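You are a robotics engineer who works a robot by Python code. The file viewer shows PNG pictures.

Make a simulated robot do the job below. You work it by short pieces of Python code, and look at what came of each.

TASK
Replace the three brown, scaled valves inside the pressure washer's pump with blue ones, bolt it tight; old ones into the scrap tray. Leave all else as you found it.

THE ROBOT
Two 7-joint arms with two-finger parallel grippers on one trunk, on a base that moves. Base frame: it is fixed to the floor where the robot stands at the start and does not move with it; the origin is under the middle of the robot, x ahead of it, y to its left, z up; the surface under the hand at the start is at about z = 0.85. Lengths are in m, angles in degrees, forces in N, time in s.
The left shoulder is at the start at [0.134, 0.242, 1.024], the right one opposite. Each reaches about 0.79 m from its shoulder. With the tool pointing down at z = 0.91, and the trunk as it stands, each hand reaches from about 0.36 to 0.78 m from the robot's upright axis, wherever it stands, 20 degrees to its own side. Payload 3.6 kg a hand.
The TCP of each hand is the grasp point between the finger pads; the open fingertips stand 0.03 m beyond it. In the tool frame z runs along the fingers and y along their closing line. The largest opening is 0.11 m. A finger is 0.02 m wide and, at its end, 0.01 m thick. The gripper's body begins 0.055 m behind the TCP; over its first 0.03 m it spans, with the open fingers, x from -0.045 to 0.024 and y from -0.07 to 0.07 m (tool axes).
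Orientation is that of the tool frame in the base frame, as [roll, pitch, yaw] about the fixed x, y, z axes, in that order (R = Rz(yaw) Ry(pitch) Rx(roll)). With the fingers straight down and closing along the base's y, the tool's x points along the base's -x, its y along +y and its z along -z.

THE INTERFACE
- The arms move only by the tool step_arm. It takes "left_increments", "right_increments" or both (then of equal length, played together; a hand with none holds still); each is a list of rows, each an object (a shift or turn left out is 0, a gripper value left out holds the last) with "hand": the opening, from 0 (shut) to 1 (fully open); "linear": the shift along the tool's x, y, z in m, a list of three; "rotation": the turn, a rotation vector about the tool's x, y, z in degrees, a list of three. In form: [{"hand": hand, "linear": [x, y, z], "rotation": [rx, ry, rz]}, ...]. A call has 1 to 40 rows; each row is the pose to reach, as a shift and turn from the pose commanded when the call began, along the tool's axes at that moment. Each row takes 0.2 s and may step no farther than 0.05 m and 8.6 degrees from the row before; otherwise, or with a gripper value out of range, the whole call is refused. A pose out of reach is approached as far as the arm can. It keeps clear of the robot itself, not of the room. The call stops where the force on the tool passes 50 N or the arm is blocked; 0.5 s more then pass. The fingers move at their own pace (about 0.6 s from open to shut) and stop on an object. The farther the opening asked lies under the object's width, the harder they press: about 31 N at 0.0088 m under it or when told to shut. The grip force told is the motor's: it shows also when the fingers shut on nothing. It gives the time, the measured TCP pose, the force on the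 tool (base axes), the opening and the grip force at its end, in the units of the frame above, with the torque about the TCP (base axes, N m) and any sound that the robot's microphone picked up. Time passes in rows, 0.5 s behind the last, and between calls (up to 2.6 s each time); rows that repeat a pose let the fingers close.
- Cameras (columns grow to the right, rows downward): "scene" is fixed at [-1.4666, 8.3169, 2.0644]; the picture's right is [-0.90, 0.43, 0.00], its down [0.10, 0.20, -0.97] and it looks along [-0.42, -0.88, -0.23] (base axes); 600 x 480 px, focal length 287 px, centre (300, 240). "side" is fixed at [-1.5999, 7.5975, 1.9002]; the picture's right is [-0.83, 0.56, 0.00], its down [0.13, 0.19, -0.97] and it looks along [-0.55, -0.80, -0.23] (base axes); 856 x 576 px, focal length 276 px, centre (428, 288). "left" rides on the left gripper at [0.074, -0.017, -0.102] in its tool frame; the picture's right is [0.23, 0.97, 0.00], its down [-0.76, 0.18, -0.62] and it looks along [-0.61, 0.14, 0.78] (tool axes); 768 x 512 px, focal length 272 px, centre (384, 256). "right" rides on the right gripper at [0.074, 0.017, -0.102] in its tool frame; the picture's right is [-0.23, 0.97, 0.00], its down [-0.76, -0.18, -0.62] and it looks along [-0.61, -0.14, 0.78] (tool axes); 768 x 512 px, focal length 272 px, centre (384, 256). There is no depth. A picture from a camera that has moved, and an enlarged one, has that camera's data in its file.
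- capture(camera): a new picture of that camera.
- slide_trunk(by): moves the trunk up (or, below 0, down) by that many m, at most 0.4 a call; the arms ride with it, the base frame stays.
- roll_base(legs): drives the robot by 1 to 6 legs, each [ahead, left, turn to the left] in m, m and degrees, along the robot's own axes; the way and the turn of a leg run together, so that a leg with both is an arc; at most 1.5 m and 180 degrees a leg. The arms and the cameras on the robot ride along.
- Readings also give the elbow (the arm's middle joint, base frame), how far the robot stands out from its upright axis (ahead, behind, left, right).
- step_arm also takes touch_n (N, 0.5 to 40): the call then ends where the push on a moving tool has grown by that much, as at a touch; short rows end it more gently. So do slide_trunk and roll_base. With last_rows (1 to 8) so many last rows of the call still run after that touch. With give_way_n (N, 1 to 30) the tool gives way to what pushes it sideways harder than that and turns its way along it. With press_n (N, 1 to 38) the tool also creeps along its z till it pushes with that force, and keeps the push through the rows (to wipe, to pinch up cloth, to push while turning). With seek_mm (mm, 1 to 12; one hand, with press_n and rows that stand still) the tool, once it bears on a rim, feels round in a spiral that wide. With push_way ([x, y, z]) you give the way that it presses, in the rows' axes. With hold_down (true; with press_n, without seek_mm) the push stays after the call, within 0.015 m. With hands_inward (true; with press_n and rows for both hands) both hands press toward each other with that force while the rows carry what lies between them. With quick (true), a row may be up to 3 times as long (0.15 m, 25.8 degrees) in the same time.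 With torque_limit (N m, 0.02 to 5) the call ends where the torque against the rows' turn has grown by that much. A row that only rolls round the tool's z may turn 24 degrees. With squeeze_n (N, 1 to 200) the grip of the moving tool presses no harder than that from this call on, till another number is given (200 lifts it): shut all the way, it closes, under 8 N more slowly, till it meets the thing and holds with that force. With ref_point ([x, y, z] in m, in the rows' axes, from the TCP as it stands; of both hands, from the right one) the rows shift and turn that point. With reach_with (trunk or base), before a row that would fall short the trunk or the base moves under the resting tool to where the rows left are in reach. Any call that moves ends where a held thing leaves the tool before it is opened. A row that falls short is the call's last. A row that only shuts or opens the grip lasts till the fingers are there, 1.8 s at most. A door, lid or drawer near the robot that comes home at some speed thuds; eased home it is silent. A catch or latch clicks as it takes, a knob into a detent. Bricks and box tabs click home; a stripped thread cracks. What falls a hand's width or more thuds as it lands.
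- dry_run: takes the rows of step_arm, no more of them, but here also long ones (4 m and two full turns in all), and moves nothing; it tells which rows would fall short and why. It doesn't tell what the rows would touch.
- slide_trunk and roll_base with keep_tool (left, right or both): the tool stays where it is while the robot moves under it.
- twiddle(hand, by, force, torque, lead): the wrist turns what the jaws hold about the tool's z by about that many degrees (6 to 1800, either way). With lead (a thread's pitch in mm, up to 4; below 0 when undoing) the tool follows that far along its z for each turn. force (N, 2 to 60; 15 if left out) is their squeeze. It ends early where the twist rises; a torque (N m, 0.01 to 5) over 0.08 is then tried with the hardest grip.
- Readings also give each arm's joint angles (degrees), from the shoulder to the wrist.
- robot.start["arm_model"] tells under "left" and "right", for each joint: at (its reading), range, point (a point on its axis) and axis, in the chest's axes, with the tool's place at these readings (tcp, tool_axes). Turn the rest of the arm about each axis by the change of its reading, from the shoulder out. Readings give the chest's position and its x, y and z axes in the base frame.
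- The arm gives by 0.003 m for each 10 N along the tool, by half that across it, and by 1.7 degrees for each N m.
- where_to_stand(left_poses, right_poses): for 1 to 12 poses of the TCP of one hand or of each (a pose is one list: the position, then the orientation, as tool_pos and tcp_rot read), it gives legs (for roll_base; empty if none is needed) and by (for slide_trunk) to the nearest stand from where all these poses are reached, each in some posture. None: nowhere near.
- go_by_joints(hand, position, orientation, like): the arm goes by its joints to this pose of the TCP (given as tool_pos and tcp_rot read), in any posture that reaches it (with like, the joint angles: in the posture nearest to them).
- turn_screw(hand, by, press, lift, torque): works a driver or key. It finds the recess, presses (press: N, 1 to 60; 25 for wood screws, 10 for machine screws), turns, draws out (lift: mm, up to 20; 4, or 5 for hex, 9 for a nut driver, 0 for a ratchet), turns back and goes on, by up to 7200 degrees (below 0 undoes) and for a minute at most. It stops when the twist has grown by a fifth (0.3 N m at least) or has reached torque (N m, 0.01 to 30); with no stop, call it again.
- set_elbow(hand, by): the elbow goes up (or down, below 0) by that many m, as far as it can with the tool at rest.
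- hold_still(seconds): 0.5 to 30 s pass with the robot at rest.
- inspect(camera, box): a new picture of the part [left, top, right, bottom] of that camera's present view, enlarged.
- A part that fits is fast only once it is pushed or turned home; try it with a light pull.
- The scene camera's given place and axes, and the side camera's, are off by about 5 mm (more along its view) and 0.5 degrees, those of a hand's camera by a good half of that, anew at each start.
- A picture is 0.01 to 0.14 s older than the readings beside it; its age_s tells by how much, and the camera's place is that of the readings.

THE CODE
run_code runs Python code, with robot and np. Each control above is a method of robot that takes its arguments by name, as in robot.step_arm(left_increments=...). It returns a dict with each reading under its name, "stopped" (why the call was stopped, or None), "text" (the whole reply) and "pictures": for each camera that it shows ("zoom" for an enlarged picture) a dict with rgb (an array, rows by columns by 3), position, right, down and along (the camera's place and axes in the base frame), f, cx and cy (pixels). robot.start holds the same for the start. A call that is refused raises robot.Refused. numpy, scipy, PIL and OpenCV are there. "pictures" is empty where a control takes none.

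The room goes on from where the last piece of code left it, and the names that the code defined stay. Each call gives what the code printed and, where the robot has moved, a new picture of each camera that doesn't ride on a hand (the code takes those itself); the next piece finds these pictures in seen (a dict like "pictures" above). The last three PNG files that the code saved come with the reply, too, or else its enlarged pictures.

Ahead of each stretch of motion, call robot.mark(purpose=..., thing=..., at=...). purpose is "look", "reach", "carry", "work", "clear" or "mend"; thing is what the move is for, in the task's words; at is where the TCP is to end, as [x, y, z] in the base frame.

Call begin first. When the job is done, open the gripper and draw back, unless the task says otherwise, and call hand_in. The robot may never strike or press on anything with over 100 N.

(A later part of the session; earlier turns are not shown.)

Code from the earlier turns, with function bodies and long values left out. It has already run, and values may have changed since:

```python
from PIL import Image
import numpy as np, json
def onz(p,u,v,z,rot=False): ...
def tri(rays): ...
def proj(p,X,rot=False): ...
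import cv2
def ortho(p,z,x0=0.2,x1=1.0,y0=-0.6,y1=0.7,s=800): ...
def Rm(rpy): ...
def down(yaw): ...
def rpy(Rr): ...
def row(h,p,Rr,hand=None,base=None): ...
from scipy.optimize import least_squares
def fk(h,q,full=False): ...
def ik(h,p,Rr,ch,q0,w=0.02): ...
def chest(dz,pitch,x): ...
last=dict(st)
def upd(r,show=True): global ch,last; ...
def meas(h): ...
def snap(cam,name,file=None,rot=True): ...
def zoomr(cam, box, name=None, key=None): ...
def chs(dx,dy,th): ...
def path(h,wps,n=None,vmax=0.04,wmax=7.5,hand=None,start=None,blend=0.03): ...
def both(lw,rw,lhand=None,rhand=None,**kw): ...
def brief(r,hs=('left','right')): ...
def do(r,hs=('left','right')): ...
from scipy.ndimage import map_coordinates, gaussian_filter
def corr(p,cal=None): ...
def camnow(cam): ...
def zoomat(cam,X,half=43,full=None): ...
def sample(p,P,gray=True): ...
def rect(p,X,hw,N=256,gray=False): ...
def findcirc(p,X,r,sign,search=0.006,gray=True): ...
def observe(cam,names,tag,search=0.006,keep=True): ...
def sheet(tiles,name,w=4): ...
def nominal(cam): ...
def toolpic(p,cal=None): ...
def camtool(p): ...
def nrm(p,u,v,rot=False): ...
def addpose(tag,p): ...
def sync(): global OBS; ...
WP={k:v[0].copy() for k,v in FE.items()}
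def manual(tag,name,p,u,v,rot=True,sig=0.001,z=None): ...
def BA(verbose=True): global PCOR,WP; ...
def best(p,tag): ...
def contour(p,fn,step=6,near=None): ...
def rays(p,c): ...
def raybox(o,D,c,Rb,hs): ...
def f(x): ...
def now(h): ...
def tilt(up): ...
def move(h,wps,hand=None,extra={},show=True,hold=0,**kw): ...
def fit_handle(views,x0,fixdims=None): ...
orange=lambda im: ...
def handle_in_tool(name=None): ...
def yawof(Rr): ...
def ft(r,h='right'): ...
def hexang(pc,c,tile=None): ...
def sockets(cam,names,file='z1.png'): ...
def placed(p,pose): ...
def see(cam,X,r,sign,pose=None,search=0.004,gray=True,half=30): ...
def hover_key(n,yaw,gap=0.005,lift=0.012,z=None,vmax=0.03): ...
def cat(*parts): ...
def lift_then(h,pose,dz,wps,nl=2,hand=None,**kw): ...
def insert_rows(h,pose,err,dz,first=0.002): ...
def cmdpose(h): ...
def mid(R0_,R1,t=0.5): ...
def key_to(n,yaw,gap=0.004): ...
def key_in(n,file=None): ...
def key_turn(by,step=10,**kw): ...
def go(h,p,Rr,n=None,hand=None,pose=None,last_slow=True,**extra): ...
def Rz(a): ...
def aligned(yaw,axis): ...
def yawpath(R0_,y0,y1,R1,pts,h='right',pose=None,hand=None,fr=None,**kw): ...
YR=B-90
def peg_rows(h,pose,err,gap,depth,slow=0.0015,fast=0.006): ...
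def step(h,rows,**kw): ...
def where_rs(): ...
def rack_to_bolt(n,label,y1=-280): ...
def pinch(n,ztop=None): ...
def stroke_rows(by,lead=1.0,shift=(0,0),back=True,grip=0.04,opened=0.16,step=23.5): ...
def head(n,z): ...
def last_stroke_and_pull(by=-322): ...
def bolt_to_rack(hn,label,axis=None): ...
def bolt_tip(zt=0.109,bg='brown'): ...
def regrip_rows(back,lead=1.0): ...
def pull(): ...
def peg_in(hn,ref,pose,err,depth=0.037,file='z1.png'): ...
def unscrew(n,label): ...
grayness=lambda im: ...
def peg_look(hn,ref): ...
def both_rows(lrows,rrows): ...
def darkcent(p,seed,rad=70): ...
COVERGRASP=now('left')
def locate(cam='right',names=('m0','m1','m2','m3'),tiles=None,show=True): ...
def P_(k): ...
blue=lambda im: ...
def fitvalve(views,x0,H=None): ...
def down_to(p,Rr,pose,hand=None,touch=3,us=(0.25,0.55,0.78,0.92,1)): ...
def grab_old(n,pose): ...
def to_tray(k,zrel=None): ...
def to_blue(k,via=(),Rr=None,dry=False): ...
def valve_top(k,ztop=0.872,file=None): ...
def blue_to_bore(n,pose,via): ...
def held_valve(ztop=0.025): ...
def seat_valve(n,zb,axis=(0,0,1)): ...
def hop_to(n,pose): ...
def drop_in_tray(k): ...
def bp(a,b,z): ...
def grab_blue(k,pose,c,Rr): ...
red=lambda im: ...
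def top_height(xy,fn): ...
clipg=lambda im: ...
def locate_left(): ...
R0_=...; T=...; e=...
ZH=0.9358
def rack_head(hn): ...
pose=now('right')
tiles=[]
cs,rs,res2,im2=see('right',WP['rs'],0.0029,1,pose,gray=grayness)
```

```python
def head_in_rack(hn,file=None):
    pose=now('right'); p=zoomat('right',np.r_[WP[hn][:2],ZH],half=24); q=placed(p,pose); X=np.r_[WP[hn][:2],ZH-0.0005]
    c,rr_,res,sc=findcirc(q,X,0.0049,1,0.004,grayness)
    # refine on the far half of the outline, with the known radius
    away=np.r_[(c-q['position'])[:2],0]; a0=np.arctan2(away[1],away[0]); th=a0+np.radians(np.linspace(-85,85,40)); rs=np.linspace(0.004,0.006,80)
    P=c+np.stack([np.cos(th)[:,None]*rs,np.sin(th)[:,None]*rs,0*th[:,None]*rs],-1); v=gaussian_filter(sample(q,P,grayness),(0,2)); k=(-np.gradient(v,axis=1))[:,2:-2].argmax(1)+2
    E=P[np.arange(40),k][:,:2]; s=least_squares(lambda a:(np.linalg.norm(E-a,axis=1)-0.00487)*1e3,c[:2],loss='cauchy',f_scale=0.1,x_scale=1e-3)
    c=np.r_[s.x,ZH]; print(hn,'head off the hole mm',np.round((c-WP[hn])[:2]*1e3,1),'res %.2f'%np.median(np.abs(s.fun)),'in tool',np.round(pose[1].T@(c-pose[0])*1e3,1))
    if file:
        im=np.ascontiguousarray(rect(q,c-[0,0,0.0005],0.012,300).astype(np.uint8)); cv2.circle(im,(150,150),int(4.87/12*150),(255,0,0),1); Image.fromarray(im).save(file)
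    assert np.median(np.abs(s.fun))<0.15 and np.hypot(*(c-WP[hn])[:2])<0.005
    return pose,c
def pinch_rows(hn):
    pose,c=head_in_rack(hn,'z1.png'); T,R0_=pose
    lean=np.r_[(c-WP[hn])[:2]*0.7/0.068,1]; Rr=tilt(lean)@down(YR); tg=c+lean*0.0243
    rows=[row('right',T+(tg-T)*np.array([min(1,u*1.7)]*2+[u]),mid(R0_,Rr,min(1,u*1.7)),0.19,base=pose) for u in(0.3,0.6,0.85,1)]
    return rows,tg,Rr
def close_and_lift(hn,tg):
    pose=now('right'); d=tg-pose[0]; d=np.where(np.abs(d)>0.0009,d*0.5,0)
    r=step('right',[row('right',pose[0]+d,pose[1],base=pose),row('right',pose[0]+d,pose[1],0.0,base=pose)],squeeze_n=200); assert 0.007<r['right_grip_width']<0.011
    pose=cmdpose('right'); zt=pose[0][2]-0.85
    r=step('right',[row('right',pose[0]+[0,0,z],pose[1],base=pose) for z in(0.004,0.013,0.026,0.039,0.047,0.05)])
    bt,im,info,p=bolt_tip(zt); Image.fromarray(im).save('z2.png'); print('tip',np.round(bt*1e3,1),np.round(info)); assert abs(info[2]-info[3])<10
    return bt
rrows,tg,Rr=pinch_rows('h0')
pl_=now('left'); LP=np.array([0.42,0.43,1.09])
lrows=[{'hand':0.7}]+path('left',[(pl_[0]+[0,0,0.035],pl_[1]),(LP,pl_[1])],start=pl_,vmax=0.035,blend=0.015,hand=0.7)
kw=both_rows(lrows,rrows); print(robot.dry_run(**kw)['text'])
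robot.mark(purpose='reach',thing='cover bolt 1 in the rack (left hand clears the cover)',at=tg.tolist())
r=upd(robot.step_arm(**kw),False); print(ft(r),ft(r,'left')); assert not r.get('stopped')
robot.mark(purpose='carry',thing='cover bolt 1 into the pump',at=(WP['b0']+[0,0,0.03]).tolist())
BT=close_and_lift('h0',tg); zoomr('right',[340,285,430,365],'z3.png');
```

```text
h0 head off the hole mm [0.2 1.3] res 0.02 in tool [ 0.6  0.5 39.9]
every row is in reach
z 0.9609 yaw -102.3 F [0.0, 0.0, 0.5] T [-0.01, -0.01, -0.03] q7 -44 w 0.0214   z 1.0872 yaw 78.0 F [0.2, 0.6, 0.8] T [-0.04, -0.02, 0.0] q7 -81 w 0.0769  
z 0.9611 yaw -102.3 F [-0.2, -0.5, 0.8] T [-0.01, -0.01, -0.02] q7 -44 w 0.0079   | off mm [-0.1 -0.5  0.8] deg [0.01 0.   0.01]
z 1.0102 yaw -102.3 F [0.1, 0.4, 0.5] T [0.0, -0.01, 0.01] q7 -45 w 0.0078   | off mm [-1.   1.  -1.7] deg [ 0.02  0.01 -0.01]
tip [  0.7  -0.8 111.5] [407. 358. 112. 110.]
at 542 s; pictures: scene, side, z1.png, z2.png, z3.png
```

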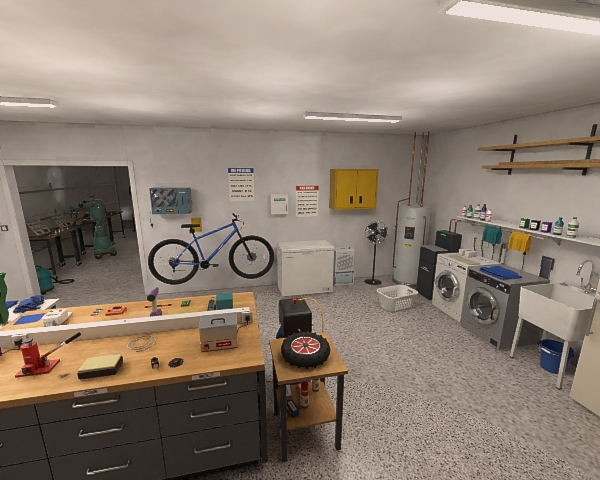

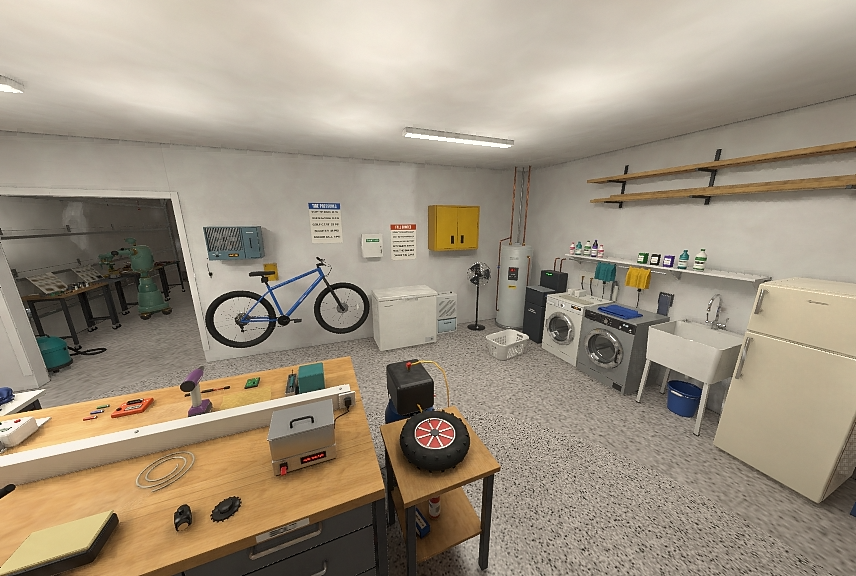

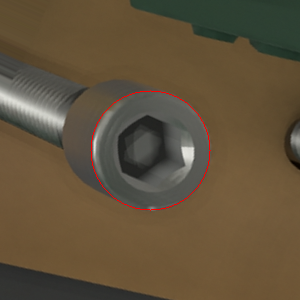

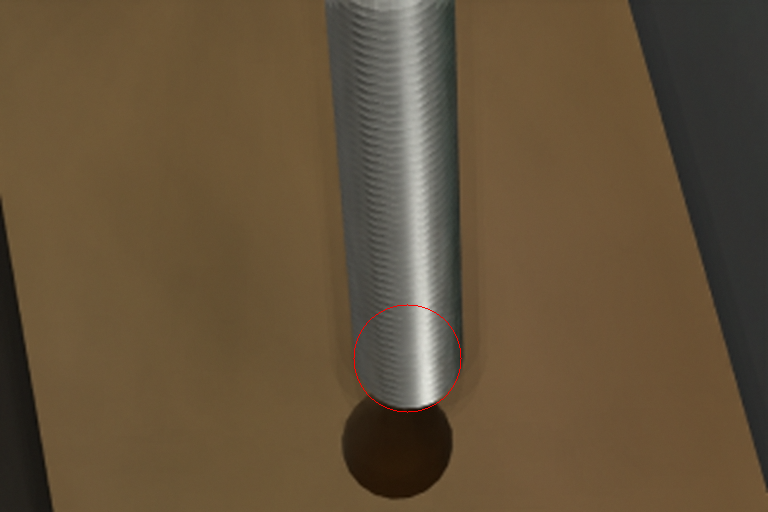

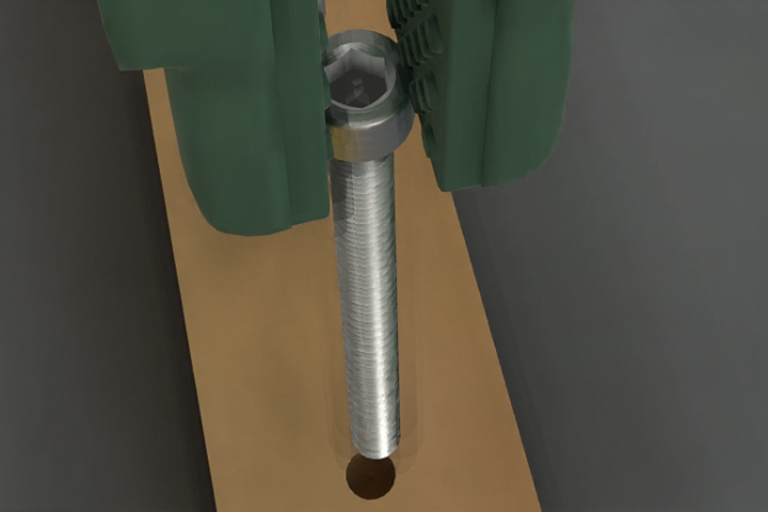

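```python
ZC=0.9916
def retip(bt,zt):
    o=toolpic({'cam':'right'})['position']; return o+(bt-o)*(zt-o[2])/(bt[2]-o[2])
def bolt_to_pump(n,bt,y1=35,gap=0.009):
    pose=now('right'); T,R0_=pose; ax=bt-np.array([0.0002,-0.0002,bt[2]-0.086]); Rr=aligned(y1,ax)
    tg=np.r_[WP[n][:2],ZC+gap]-Rr@bt
    m=T+(tg-T)*0.35; m[2]=1.105; m2=T+(tg-T)*0.7; m2[2]=1.135
    a=yawpath(R0_,yawof(R0_),y1,Rr,[T+[0,0,0.05],m,m2,tg+[0,0,0.016],tg+[0,0,0.004]],pose=pose,fr=[0.05,0.35,0.7,1,1],vmax=0.035,blend=0.02)
    a+=[row('right',tg+[0,0,z],Rr,base=pose) for z in(0.001,0)]
    t=robot.dry_run(right_increments=a)['text']; assert t=='every row is in reach',t
    return step('right',a),Rr
def rim(pc,X,r=0.00362,search=0.003):
    """hole in the black cover: the circle of known radius with the strongest edge"""
    hw=search+r*1.5; N=260; px=2*hw/(N-1); g=gaussian_filter(np.log(rect(pc,X,hw,N,True)+12),1.5); gy,gx=np.gradient(g)
    m=np.hypot(gx,gy); sc=np.minimum(m,0.02)/(m+1e-9); gx*=sc; gy*=sc
    th=np.linspace(0,2*np.pi,90,endpoint=False); k=int(search/px); ii,jj=np.mgrid[-k:k+1,-k:k+1]; S=np.zeros(ii.shape)
    for t in th:
        co=[(N-1)/2+ii+np.cos(t)*r/px,(N-1)/2+jj+np.sin(t)*r/px]
        S+=np.abs(map_coordinates(gy,co,order=1)*np.cos(t)+map_coordinates(gx,co,order=1)*np.sin(t))
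    S=gaussian_filter(S,2.5); i,j=np.unravel_index(S.argmax(),S.shape)
    c=np.array(X)+np.array([-ii[i,j]*px,-jj[i,j]*px,0])
    im=np.ascontiguousarray(np.clip(rect(pc,c,0.009,256)*1.8,0,255).astype(np.uint8)); cv2.circle(im,(128,128),int(round(r/0.009*128)),(255,0,0),1)
    return c,S.max()/90/0.02,im
BT=retip(BT,0.1107)
r,Rr=bolt_to_pump('b0',BT)
pose=now('right'); tiles=[]
for n in('b0','b1','b2','b3'):
    p=zoomat('right',np.r_[WP[n][:2],ZC],half=22); c,sc,im=rim(placed(p,pose),np.r_[WP[n][:2],ZC]); tiles.append(im); print(n,np.round((c-WP[n])[:2]*1e3,2),round(sc,2))
sheet(tiles,'z1.png'); print('tip',pose[0]+pose[1]@BT-np.r_[WP['b0'][:2],ZC]); snap('right','R28','z2.png'); pb=zoomr('right',[355,328,409,364],'z3.png')
```

```text
z 1.1133 yaw 34.8 F [0.1, 0.8, -1.0] T [-0.04, -0.01, 0.04] q7 -155 w 0.0078   | off mm [2.3 0.2 1.3] deg [ 0.15  0.09 -0.15]
b0 [0.26 0.65] 0.72
b1 [0.46 0.33] 0.75
b2 [0.26 0.59] 0.87
b3 [0.33 0.65] 0.9
tip [0.0021 0.0005 0.0103]
at 547 s; pictures: scene, side, z1.png, z2.png, z3.png
```

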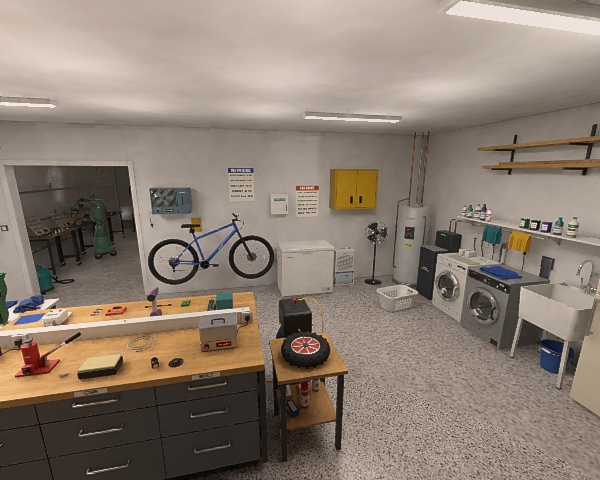

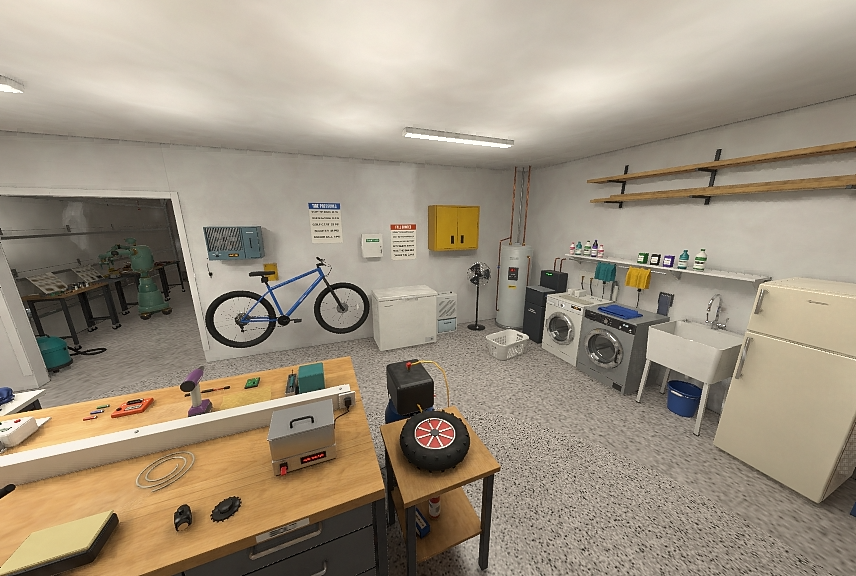

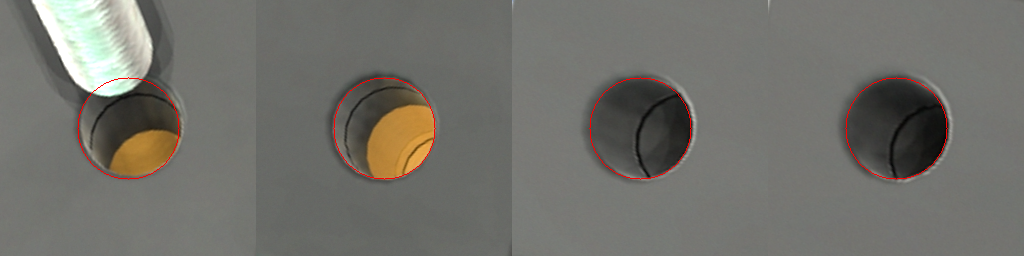

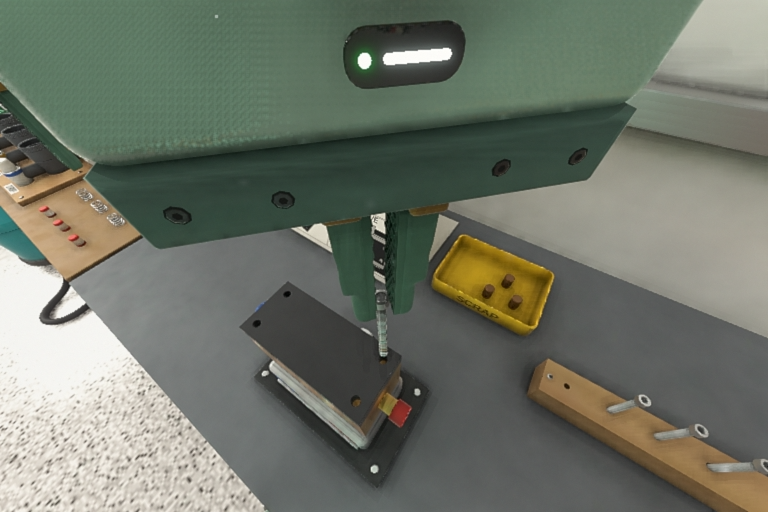

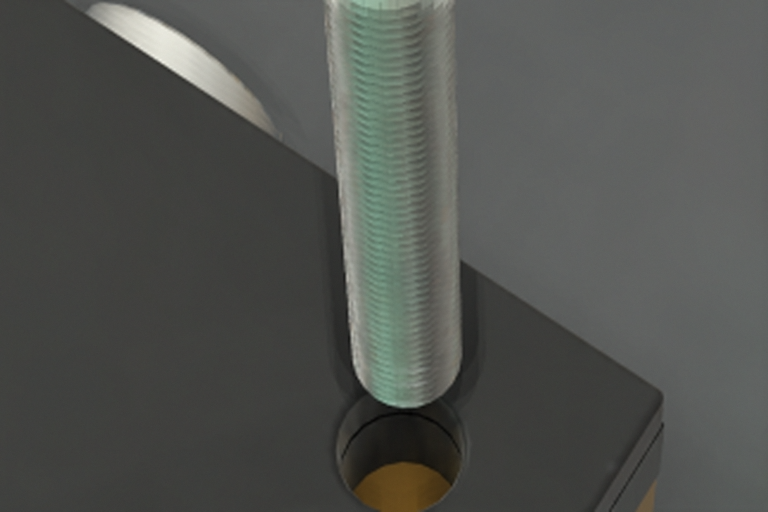

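```python
DONE=[]
NEAR={'b0':'b1','b1':'b0','b2':'b3','b3':'b2'}
def pump_look(n,bt,refs=None):
    pose=now('right'); ds=[]
    for m in (refs or [k for k in('b0','b1','b2','b3') if k!=n]):
        X=WP[m].copy() if m in DONE else np.r_[WP[m][:2],ZC]
        u,v=proj(placed(camnow('right'),pose),X,True)
        if not(10<u<758 and 10<v<502): continue
        if m in DONE:
            c,rr_,res,im=see('right',X,0.0049,1,pose,search=0.003); ok=res<0.05 and abs(rr_-0.00487)<0.0002
        else:
            c,sc,im=rim(placed(zoomat('right',X,half=22),pose),X); ok=sc>0.6
        if ok: ds.append((c-X,np.linalg.norm(X-WP[n])))
    assert ds,'no landmark'
    w=np.array([1/d[1] for d in ds]); d=(np.array([d[0] for d in ds])*w[:,None]).sum(0)/w.sum()
    err=np.r_[WP[n][:2],ZC]+d-pose[0]-pose[1]@bt
    print('refs',len(ds),'spread %.2f'%(np.ptp([d_[0][:2] for d_ in ds],axis=0).max()*1e3),'err mm',np.round(err*1e3,2)); return pose,err
def feed_bolt(n,bt):
    pose,err=pump_look(n,bt)
    for it in range(3):
        if err[2]>-0.0045 and np.hypot(*err[:2])<0.0008: break
        T,R0_=pose; dz=min(0,err[2]+0.0022)
        step('right',[row('right',T+np.r_[err[:2]*0.8,dz*u],R0_,base=pose) for u in((0.5,0.85,1) if dz<-0.003 else (1,))]); pose,err=pump_look(n,bt)
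    r=step('right',peg_rows('right',pose,err*0.7,-err[2],0.079,slow=0.002,fast=0.005),touch_n=4)
    pose=now('right'); dep=ZC-(pose[0]+pose[1]@bt)[2]; print('depth mm',dep*1e3); return dep
dep=feed_bolt('b0',BT); zoomr('right',[340,275,430,335],'z1.png');
```

```text
refs 3 spread 0.33 err mm [ -1.71  -0.02 -10.28]
z 1.1051 yaw 34.8 F [-0.3, 0.2, -0.2] T [0.02, 0.02, -0.01] q7 -154 w 0.0078   | off mm [-0.4 -1.5  0.6] deg [ 0.06  0.03 -0.02]
refs 3 spread 0.52 err mm [-0.29  0.59 -2.79]
z 1.0302 yaw 34.7 F [0.5, -0.5, -1.0] T [0.03, 0.02, 0.02] q7 -149 w 0.0078 stopped in row 19 (right hand): the force on the tool changed by as much a | off mm [-0.3  1.9  6.4] deg [-0.49  0.09 -0.13]
depth mm 72.56172941271555
at 552 s; pictures: scene, side, z1.png
```

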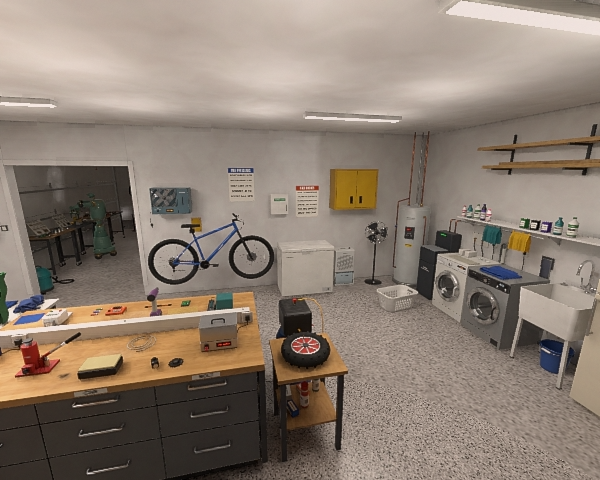

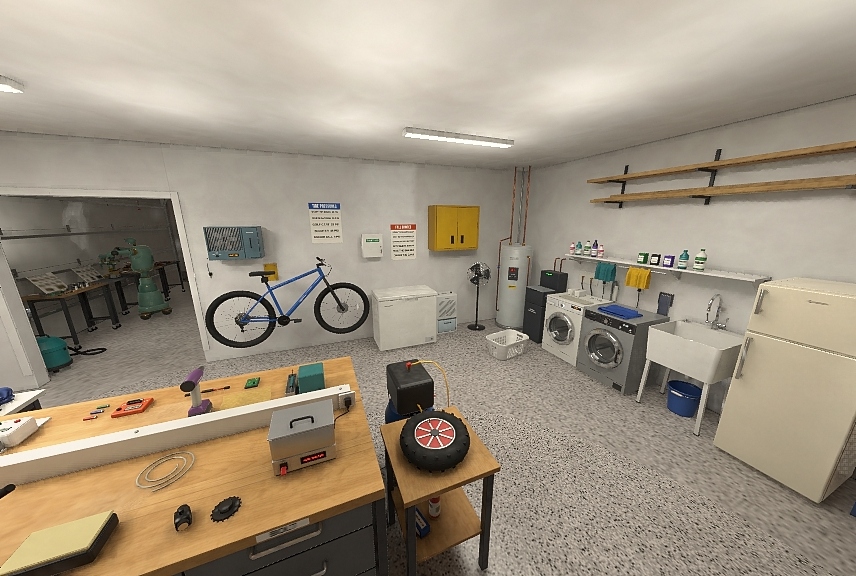

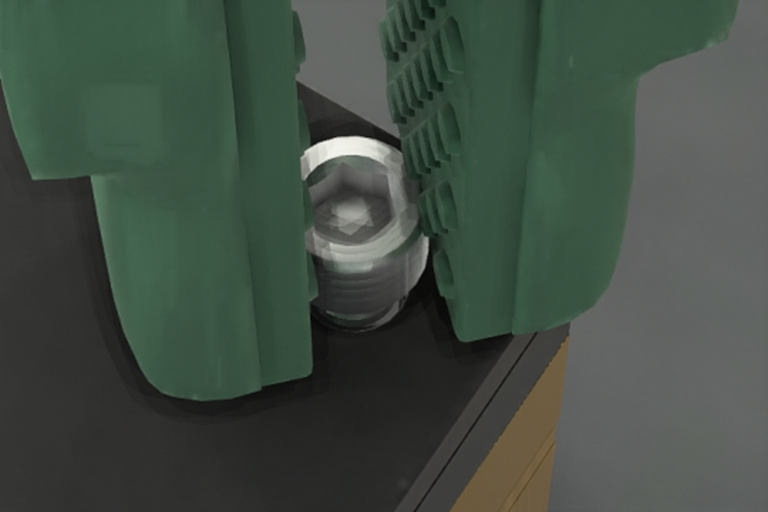

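```python
def turn_rows(by,step=23.5,lead=0.0,first=None):
    n=int(np.ceil(abs(by)/step))+1; w=np.r_[0.5,np.ones(n-2),0.5]; us=np.cumsum(w)/w.sum()
    return [{'rotation':[0,0,by*u],'linear':[0,0,by/360*lead*1e-3*u]} for u in us]
def upright_rows(hand):
    pose=cmdpose('right'); T,R0_=pose; Rr=down(yawof(R0_)); hc=np.array([0,0,0.027])
    return [row('right',T+R0_@hc-Rr@hc,Rr,hand,base=pose)]
robot.mark(purpose='work',thing='screw cover bolt 1 in by hand',at=(WP['b0']+[0,0,0.025]).tolist())
print(robot.dry_run(right_increments=turn_rows(315))['text'])
step('right',upright_rows(0.045)); print(last['right_grip_force'])
r=step('right',turn_rows(315,step=18),press_n=3,torque_limit=0.15); brief(r,('right',))
zoomr('right',[340,275,430,335],'z1.png');
```

```text
every row is in reach
z 1.0302 yaw 34.7 F [1.2, -1.6, -0.9] T [-0.05, -0.03, 0.0] q7 -149 w 0.0080   | off mm [-0.1 -1.3  1. ] deg [ 0.24 -0.02  0.01]
9.8
z 1.0276 yaw 79.8 F [0.0, -3.9, 1.8] T [-0.09, -0.03, 0.01] q7 141 w 0.0080   | off mm [-0.3  0.3 -3.4] deg [0.02 0.17 0.12]
clock: 556.9
right_tool_pos: [0.4148, 0.0576, 1.0276]
right_tcp_rot: [179.8, 0.2, -100.2]
right_contact_force: [0.0, -3.9, 1.8]
right_wrist_torque: [-0.09, -0.03, 0.01]
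right_grip_width: 0.008
right_grip_force: 11.0
right_joint angles: [69.1, 19.9, -81.0, 102.5, -150.7, 116.5, 141.0]
right joints allow a turn about the tool's z of: [40.0, -340.0]
stops so far: 1, the hardest at 69 N
at 557 s; pictures: scene, side, z1.png
```

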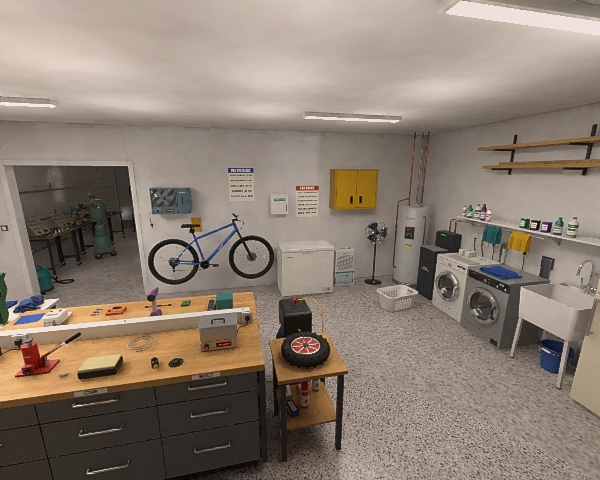

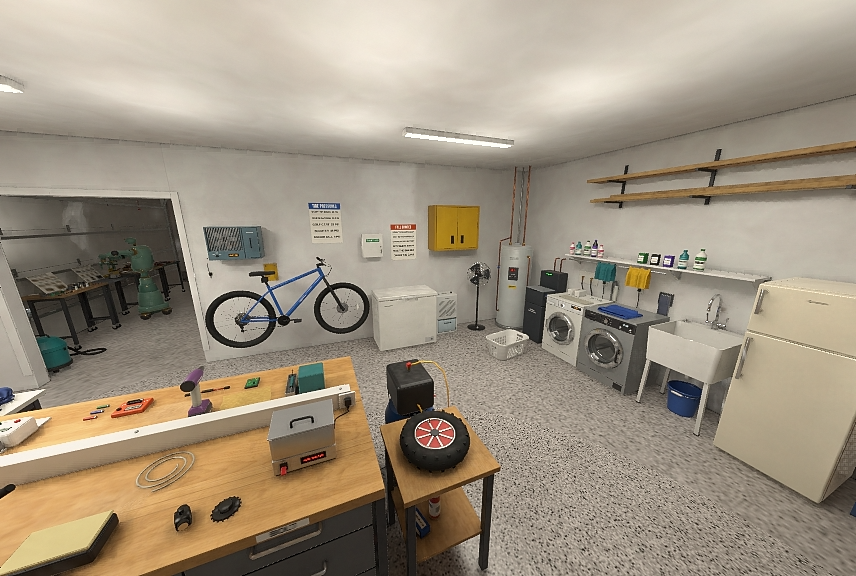

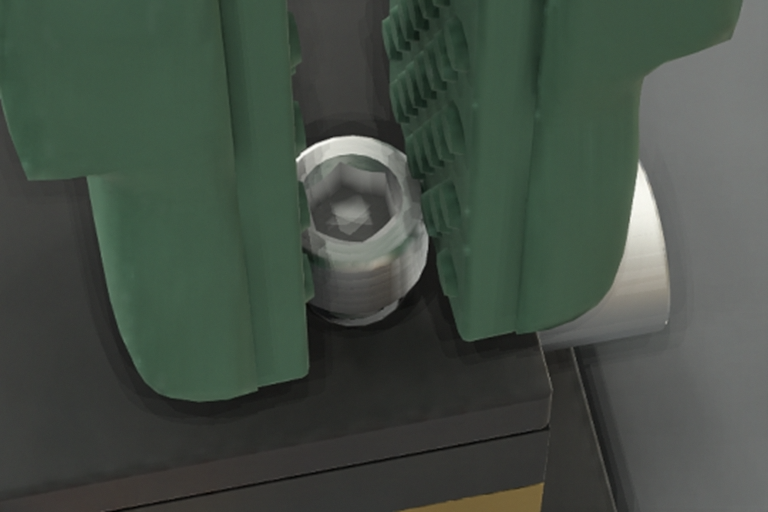

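```python
def back_rows(by=-315,shift=(0,0,0)):
    return [{'hand':0.16}]+[{'rotation':r_['rotation'],'linear':(np.array(shift)*r_['rotation'][2]/by).tolist()} for r_ in turn_rows(by)]
def head_height(n):
    """height of the head over its tight place, from where it shows against the other holes"""
    pose=now('right'); ds=[]
    for m in [k for k in('b0','b1','b2','b3') if k!=n]:
        X=WP[m].copy() if m in DONE else np.r_[WP[m][:2],ZC]
        u,v=proj(placed(camnow('right'),pose),X,True)
        if not(10<u<758 and 10<v<502): continue
        if m in DONE: c,rr_,res,im=see('right',X,0.0049,1,pose,search=0.003); ok=res<0.05 and abs(rr_-0.00487)<0.0002
        else: c,sc,im=rim(placed(zoomat('right',X,half=22),pose),X); ok=sc>0.65
        if ok: ds.append(c-X)
    d=np.median(ds,axis=0) if ds else np.zeros(3)
    z0=pose[0][2]-0.025; c,rr_,res,im=see('right',np.r_[(WP[n]+d)[:2],z0],0.0049,1,pose,search=0.003)
    o=pose[0]+pose[1]@toolpic({'cam':'right'})['position']; D=c-o; t=((WP[n]+d)[:2]-o[:2])@D[:2]/(D[:2]@D[:2]); z=o[2]+t*D[2]
    bt=pose[1].T@(np.r_[(WP[n]+d)[:2],z]-pose[0])
    print('refs',len(ds),'proud mm %.1f'%((z-WP[n][2])*1e3),'r %.2f'%(rr_*1e3),'in tool',np.round(bt*1e3,1),'tcp z %.4f'%pose[0][2],np.round(rpy(pose[1]),1))
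    return z-WP[n][2],bt,pose
step('right',back_rows())
pr0,bt,pose=head_height('b0'); zoomr('right',[340,275,430,335],'z1.png')
def fix(bt,pose): 
    return (bt[0]*0.6,bt[1]*0.6) if np.hypot(*bt[:2])>0.0007 else (0,0)
for k in range(2):
    r=step('right',stroke_rows(315,shift=fix(bt,pose),grip=0.035)); assert not r.get('stopped')
    pr0,bt,pose=head_height('b0')
zoomr('right',[340,275,430,335],'z2.png');
```

```text
z 1.0278 yaw 35.0 F [0.4, 0.1, 0.1] T [-0.01, -0.01, 0.0] q7 -149 w 0.0171   | off mm [0.9 0.6 0.4] deg [ 0.25 -0.19  0.24]
refs 2 proud mm 4.6 r 4.53 in tool [ 1.2 -0.4 25.2] tcp z 1.0277 [ 179.6    0.3 -144.9]
z 1.0264 yaw 35.0 F [0.3, 0.0, -0.4] T [0.01, 0.0, -0.01] q7 -149 w 0.0173   | off mm [-0.5 -0.6 -0.4] deg [-0.07 -0.02 -0.05]
refs 2 proud mm 3.6 r 4.54 in tool [ 0.1  0.5 24.9] tcp z 1.0264 [ 179.7    0.3 -145. ]
z 1.0247 yaw 34.9 F [0.3, 0.7, -0.1] T [0.0, 0.01, 0.02] q7 -148 w 0.0178   | off mm [-0.3  0.3 -0.3] deg [ 0.06 -0.05 -0.08]
refs 2 proud mm 2.7 r 4.56 in tool [-0.5  0.1 24.6] tcp z 1.0253 [ 179.6    0.4 -145.1]
at 576 s; pictures: scene, side, z1.png, z2.png
```

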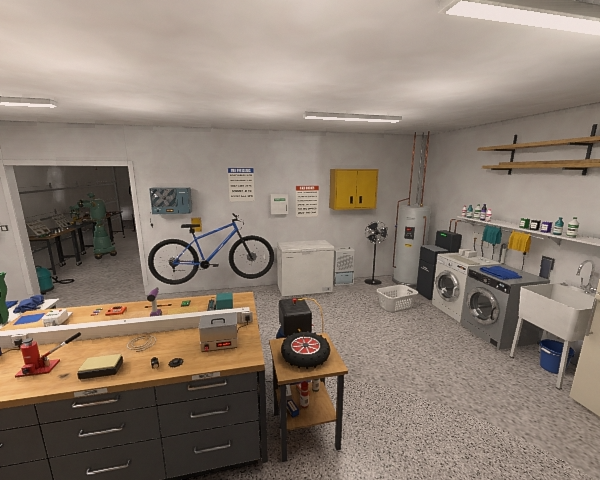

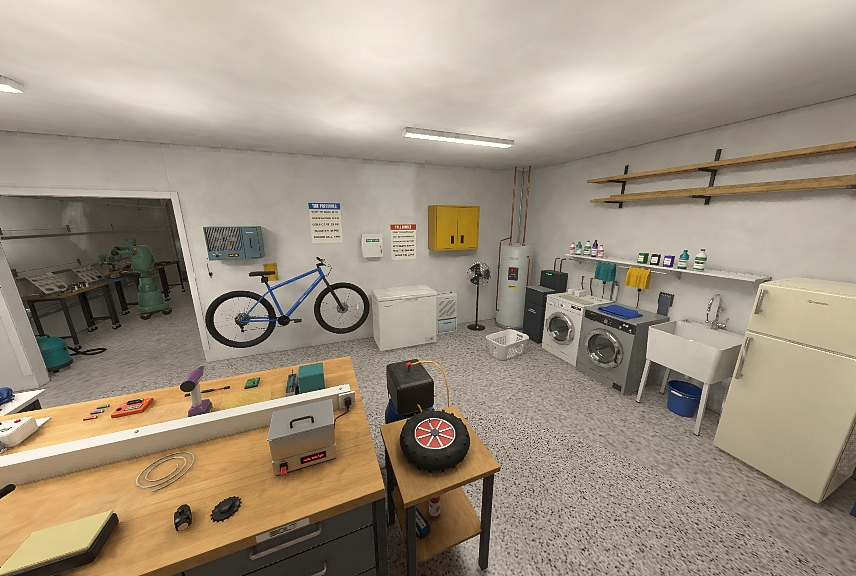

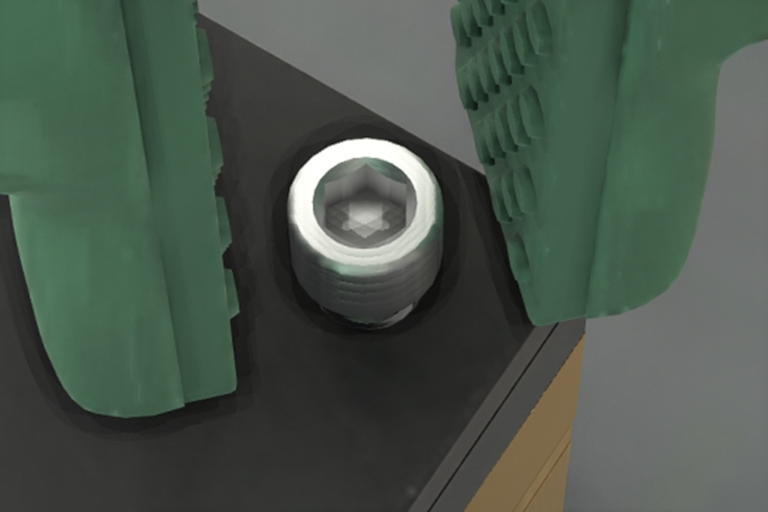

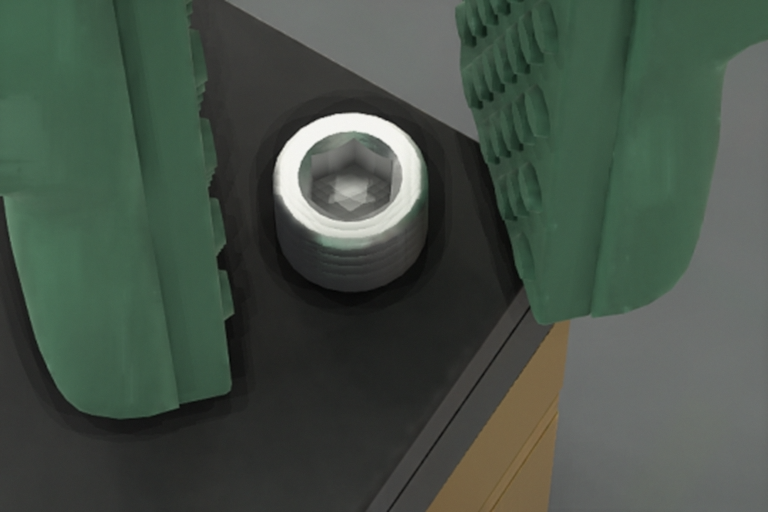

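```python
def limited_stroke(bt,pose,lim=0.07,by=315):
    sh=fix(bt,pose); rows=stroke_rows(by,shift=sh,back=False,grip=0.035,step=18)
    y0=last['right_joint angles'][6]; Rb=now('right')[1]
    r=step('right',rows,torque_limit=lim)
    print('   ',r.get('stopped'))
    return r
for k in range(4):
    r=limited_stroke(bt,pose)
    if r.get('stopped'): break
    step('right',back_rows()); pr0,bt,pose=head_height('b0')
zoomr('right',[340,275,430,335],'z2.png');
```

```text
z 1.0254 yaw 79.7 F [0.9, -0.9, -0.2] T [-0.05, -0.01, 0.01] q7 144 w 0.0084   | off mm [-0.1 -0.4  0.3] deg [-0.02  0.06 -0.21]
    None
z 1.0246 yaw 35.1 F [-0.7, 0.2, 0.2] T [0.0, 0.0, 0.02] q7 -148 w 0.0177   | off mm [ 0.6  0.8 -0.4] deg [-0.05 -0.08  0.37]
refs 2 proud mm 1.9 r 4.56 in tool [-0.2 -0.3 24.5] tcp z 1.0243 [ 179.7    0.4 -144.9]
z 1.0227 yaw 79.7 F [1.6, -0.6, 0.4] T [-0.05, -0.02, 0.04] q7 144 w 0.0092   | off mm [0.5 0.1 0. ] deg [-0.11  0.12 -0.39]
    None
z 1.0244 yaw 35.0 F [0.3, -0.3, 0.1] T [0.0, 0.0, 0.0] q7 -148 w 0.0175   | off mm [-0.5  0.2  0.6] deg [0.16 0.15 0.35]
refs 2 proud mm 1.0 r 4.54 in tool [ 0.5 -0.3 25. ] tcp z 1.0240 [ 179.5    0.1 -144.9]
z 1.0230 yaw -117.1 F [1.2, -2.3, 2.5] T [-0.06, -0.01, -0.02] q7 -2 w 0.0087 stopped in row 11 (right hand): the torque grew by the amount asked; the | off mm [-0.5 -0.6 -0.2] deg [ -0.17  -1.34 162.82]
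    stopped in row 11 (right hand): the torque grew by the amount asked; the commanded pose is now the measured one
at 596 s; pictures: scene, side, z2.png
```

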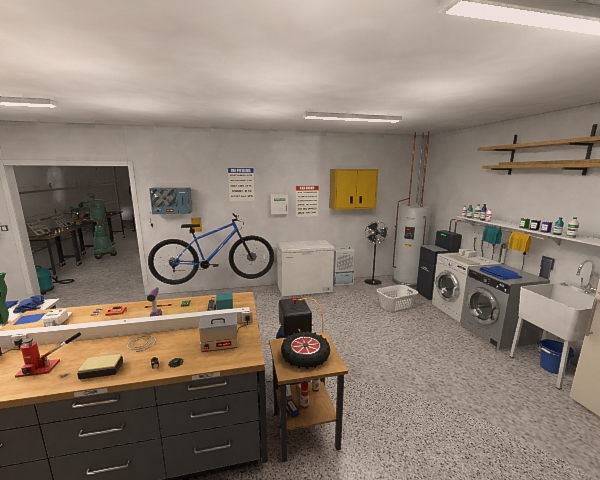

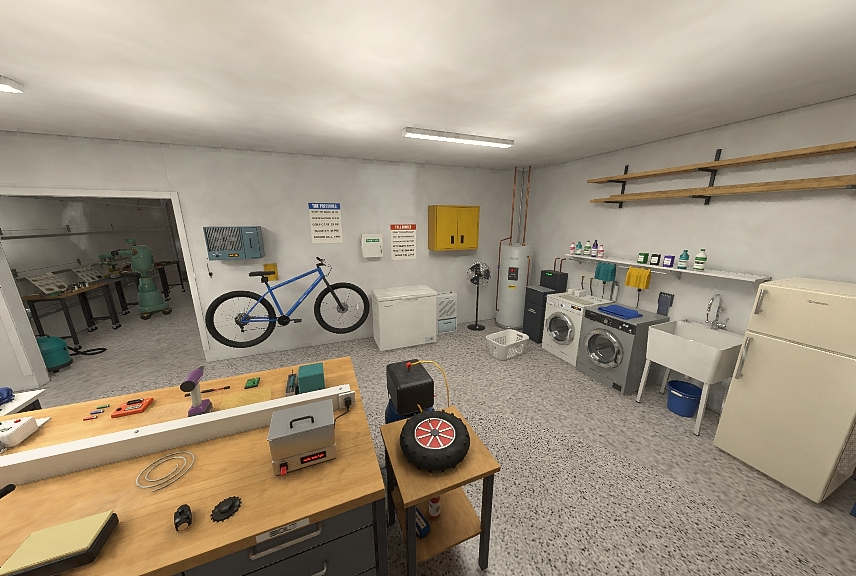

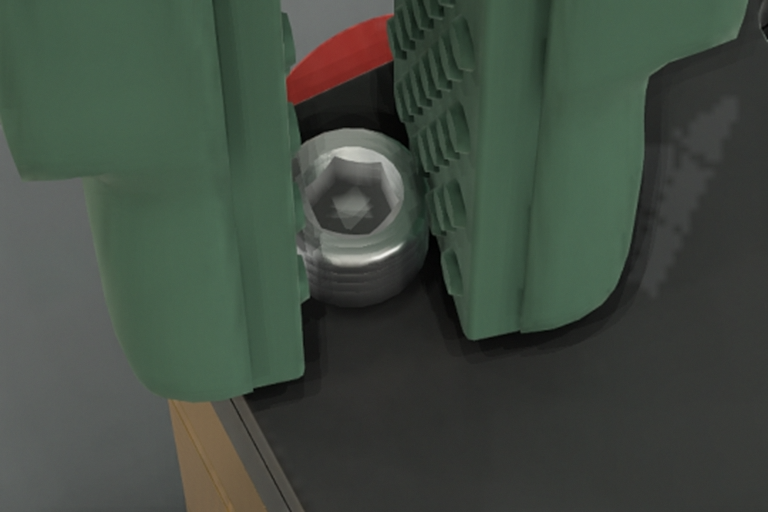

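```python
DONE.append('b0')
def pump_to_rack(hn,label):
    pose=now('right'); T,R0_=pose; y0=yawof(R0_); 
    if last['right_joint angles'][6]>0 and y0>0: y0-=360
    rt=np.r_[WP[hn][:2],ZH+0.042]; m=T+(rt-T)*0.6; m[2]=1.045
    robot.mark(purpose='reach',thing=label+' in the rack',at=(rt-[0,0,0.018]).tolist())
    rows=[{'hand':0.19}]+yawpath(R0_,y0,YR,down(YR),[T+[0,0,0.025],m,rt+[0,0,0.02],rt],pose=pose,fr=[0,0.6,1,1],hand=0.19,vmax=0.035,blend=0.015)
    t=robot.dry_run(right_increments=rows)['text']; assert t=='every row is in reach',t
    r=step('right',rows); assert not r.get('stopped')
def fetch(hn,n,label):
    pump_to_rack(hn,label)
    rows,tg,Rr=pinch_rows(hn); r=step('right',rows,touch_n=4); assert not r.get('stopped')
    robot.mark(purpose='carry',thing=label+' into the pump',at=(WP[n]+[0,0,0.03]).tolist())
    bt=close_and_lift(hn,tg); bt=retip(bt,0.5*(bt[2]+tg[2]-0.85))
    r,Rr=bolt_to_pump(n,bt); assert not r.get('stopped')
    p=zoomr('right',[355,328,409,364]); im=np.ascontiguousarray(np.asarray(p['rgb']).astype(np.uint8)[::-1,::-1]); u,v=proj(toolpic(p),bt,True); cv2.circle(im,(int(u),int(v)),55,(255,0,0),1); Image.fromarray(im).save('z3.png')
    return bt
BT=fetch('h1','b2','cover bolt 2'); pose,err=pump_look('b2',BT)
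```

```text
z 0.9795 yaw -102.5 F [0.2, 0.0, -0.2] T [0.01, -0.03, -0.02] q7 -48 w 0.0207   | off mm [-0.2  0.8  1.5] deg [-0.2   0.18 -0.24]
h1 head off the hole mm [1.  0.2] res 0.02 in tool [-0.2  1.5 43.5]
z 0.9588 yaw -102.2 F [0.7, -0.4, 0.9] T [0.0, -0.01, -0.01] q7 -50 w 0.0207   | off mm [ 0.  -0.6 -0.9] deg [ 0.18 -0.01  0.09]
z 0.9609 yaw -102.2 F [0.5, 0.3, -0.1] T [0.04, 0.01, 0.03] q7 -50 w 0.0087   | off mm [-0.6  0.6  0.6] deg [ 0.01 -0.    0.02]
z 1.0095 yaw -102.2 F [-0.5, -0.1, 0.0] T [-0.01, -0.01, -0.01] q7 -51 w 0.0087   | off mm [ 1.9 -1.3 -0.2] deg [-0.02  0.02  0.01]
tip [ -0.2  -0.1 110.2] [392. 337. 111. 110.]
z 1.1098 yaw 35.1 F [0.0, -0.7, 0.3] T [-0.02, -0.04, 0.0] q7 -152 w 0.0087   | off mm [-0.6  0.1 -0.8] deg [-0.03 -0.13  0.05]
refs 3 spread 0.59 err mm [ 0.34  0.24 -8.22]
at 607 s; pictures: scene, side, z1.png, z2.png, z3.png
```

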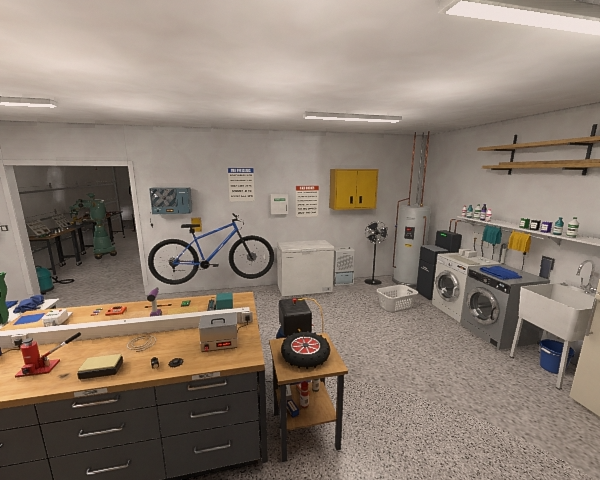

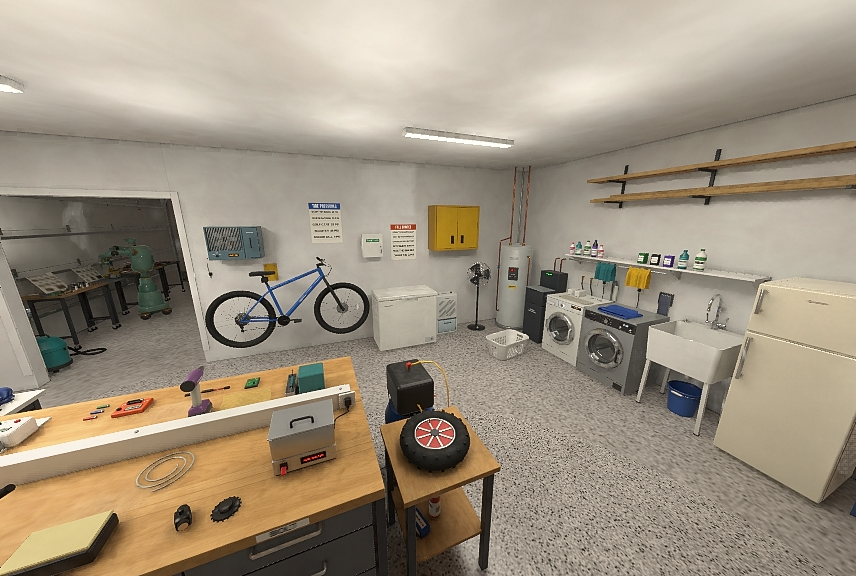

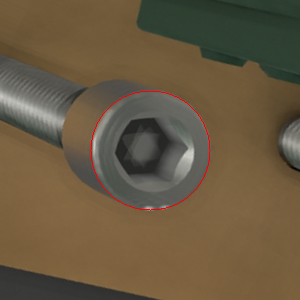

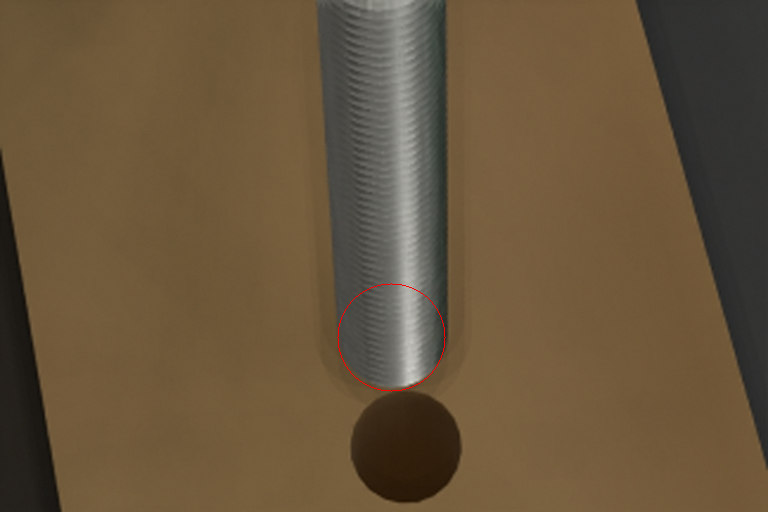

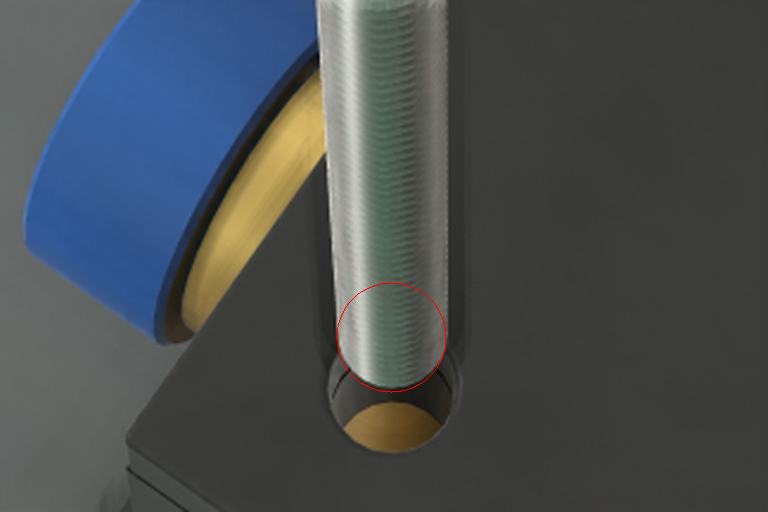

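```python
def run_down(n,label):
    robot.mark(purpose='work',thing='screw '+label+' in by hand',at=(WP[n]+[0,0,0.025]).tolist())
    t=robot.dry_run(right_increments=turn_rows(315))['text']; assert t=='every row is in reach',t
    step('right',upright_rows(0.04))
    r=step('right',turn_rows(315,step=18),press_n=3,torque_limit=0.15); assert not r.get('stopped'),r['stopped']
    step('right',back_rows()); pr,bt,pose=head_height(n); total=315; hist=[pr]
    assert pr<0.0062,'not on its thread'
    for k in range(7):
        if k<3:
            r=step('right',stroke_rows(315,shift=fix(bt,pose),grip=0.035)); assert not r.get('stopped'); total+=315
        else:
            y0=yawof(pose[1]); r=limited_stroke(bt,pose)
            if r.get('stopped'):
                total+=(y0-yawof(now('right')[1]))%360; print('seated after',round(total)); return total
            total+=315; step('right',back_rows())
        pr,bt,pose=head_height(n); hist.append(pr)
        assert pose[0][2]>1.0215 and np.hypot(*bt[:2])<0.003
    return None
dep=feed_bolt('b2',BT); assert dep>0.070
tot=run_down('b2','cover bolt 2'); zoomr('right',[340,275,430,335],'z2.png');
```

```text
refs 3 spread 0.59 err mm [ 0.34  0.24 -8.22]
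z 1.1024 yaw 34.8 F [-0.2, 0.8, -0.6] T [-0.03, 0.03, 0.02] q7 -152 w 0.0087   | off mm [-0.2 -0.3 -0.8] deg [ 0.03 -0.   -0.18]
refs 3 spread 0.53 err mm [-0.16  0.08 -1.41]
z 1.0282 yaw 34.8 F [-1.3, -2.6, -3.4] T [-0.06, 0.0, 0.0] q7 -148 w 0.0087 stopped in row 19 (right hand): the force on the tool changed by as much a | off mm [ 0.5 -0.4  5.3] deg [-0.07  0.1  -0.01]
depth mm 73.68896686906045
z 1.0288 yaw 34.9 F [0.3, -3.4, 0.0] T [-0.13, 0.02, 0.01] q7 -148 w 0.0087   | off mm [0.  0.6 0.9] deg [-0.   -0.06  0.05]
z 1.0267 yaw 79.7 F [1.1, -5.6, 0.7] T [-0.15, -0.04, 0.02] q7 149 w 0.0087   | off mm [-1.1 -0.5 -2.2] deg [ 0.1  -0.11 -0.17]
z 1.0255 yaw 35.0 F [-0.1, 0.0, -0.3] T [0.02, 0.02, 0.01] q7 -147 w 0.0180   | off mm [ 0.8  2.1 -1.4] deg [0.03 0.15 0.36]
refs 2 proud mm 4.4 r 4.62 in tool [ 0.5 -1.9 23. ] tcp z 1.0253 [ 179.9    0.1 -144.9]
z 1.0249 yaw 35.0 F [-1.2, -1.2, 0.1] T [-0.02, -0.02, -0.01] q7 -147 w 0.0179   | off mm [-0.3 -1.4  1.1] deg [ 0.13  0.05 -0.05]
refs 2 proud mm 3.5 r 4.58 in tool [-0.4 -0.5 24.1] tcp z 1.0256 [ 179.8    0.1 -144.9]
z 1.0246 yaw 35.2 F [0.2, -0.2, -1.0] T [0.0, 0.02, -0.01] q7 -147 w 0.0178   | off mm [-0.3  1.5  0. ] deg [-0.09 -0.39  0.16]
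refs 2 proud mm 2.6 r 4.59 in tool [-0.3 -1.2 24.2] tcp z 1.0247 [-179.9    0.4 -144.8]
z 1.0231 yaw 35.2 F [-0.6, 0.6, -0.2] T [0.02, 0.02, 0.01] q7 -147 w 0.0179   | off mm [ 0.4 -1.3 -0.7] deg [0.01 0.28 0.04]
refs 2 proud mm 0.8 r 4.58 in tool [-0.4  0.6 24.4] tcp z 1.0232 [ 179.9    0.2 -144.7]
z 1.0219 yaw 79.9 F [-1.7, -0.1, 0.7] T [0.0, 0.01, -0.03] q7 151 w 0.0088   | off mm [-0.3  0.8 -0.2] deg [-0.26 -0.05 -0.35]
    None
z 1.0217 yaw 34.7 F [-0.7, 0.8, 0.4] T [-0.02, 0.0, 0.01] q7 -147 w 0.0180   | off mm [-0.6 -0.7 -0.4] deg [ 0.09  0.22 -0.13]
refs 2 proud mm 0.2 r 4.60 in tool [-0.5  0.4 23.5] tcp z 1.0217 [ 179.9   -0.1 -145.2]
z 1.0217 yaw -98.3 F [2.2, -0.5, -0.6] T [-0.02, -0.03, -0.01] q7 -16 w 0.0088 stopped in row 10 (right hand): the torque grew by the amount asked; th | off mm [0.4 0.3 1.2] deg [   0.5     0.37 -178.08]
    stopped in row 10 (right hand): the torque grew by the amount asked; the commanded pose is now the measured one
seated after 1708
at 656 s; pictures: scene, side, z2.png
```

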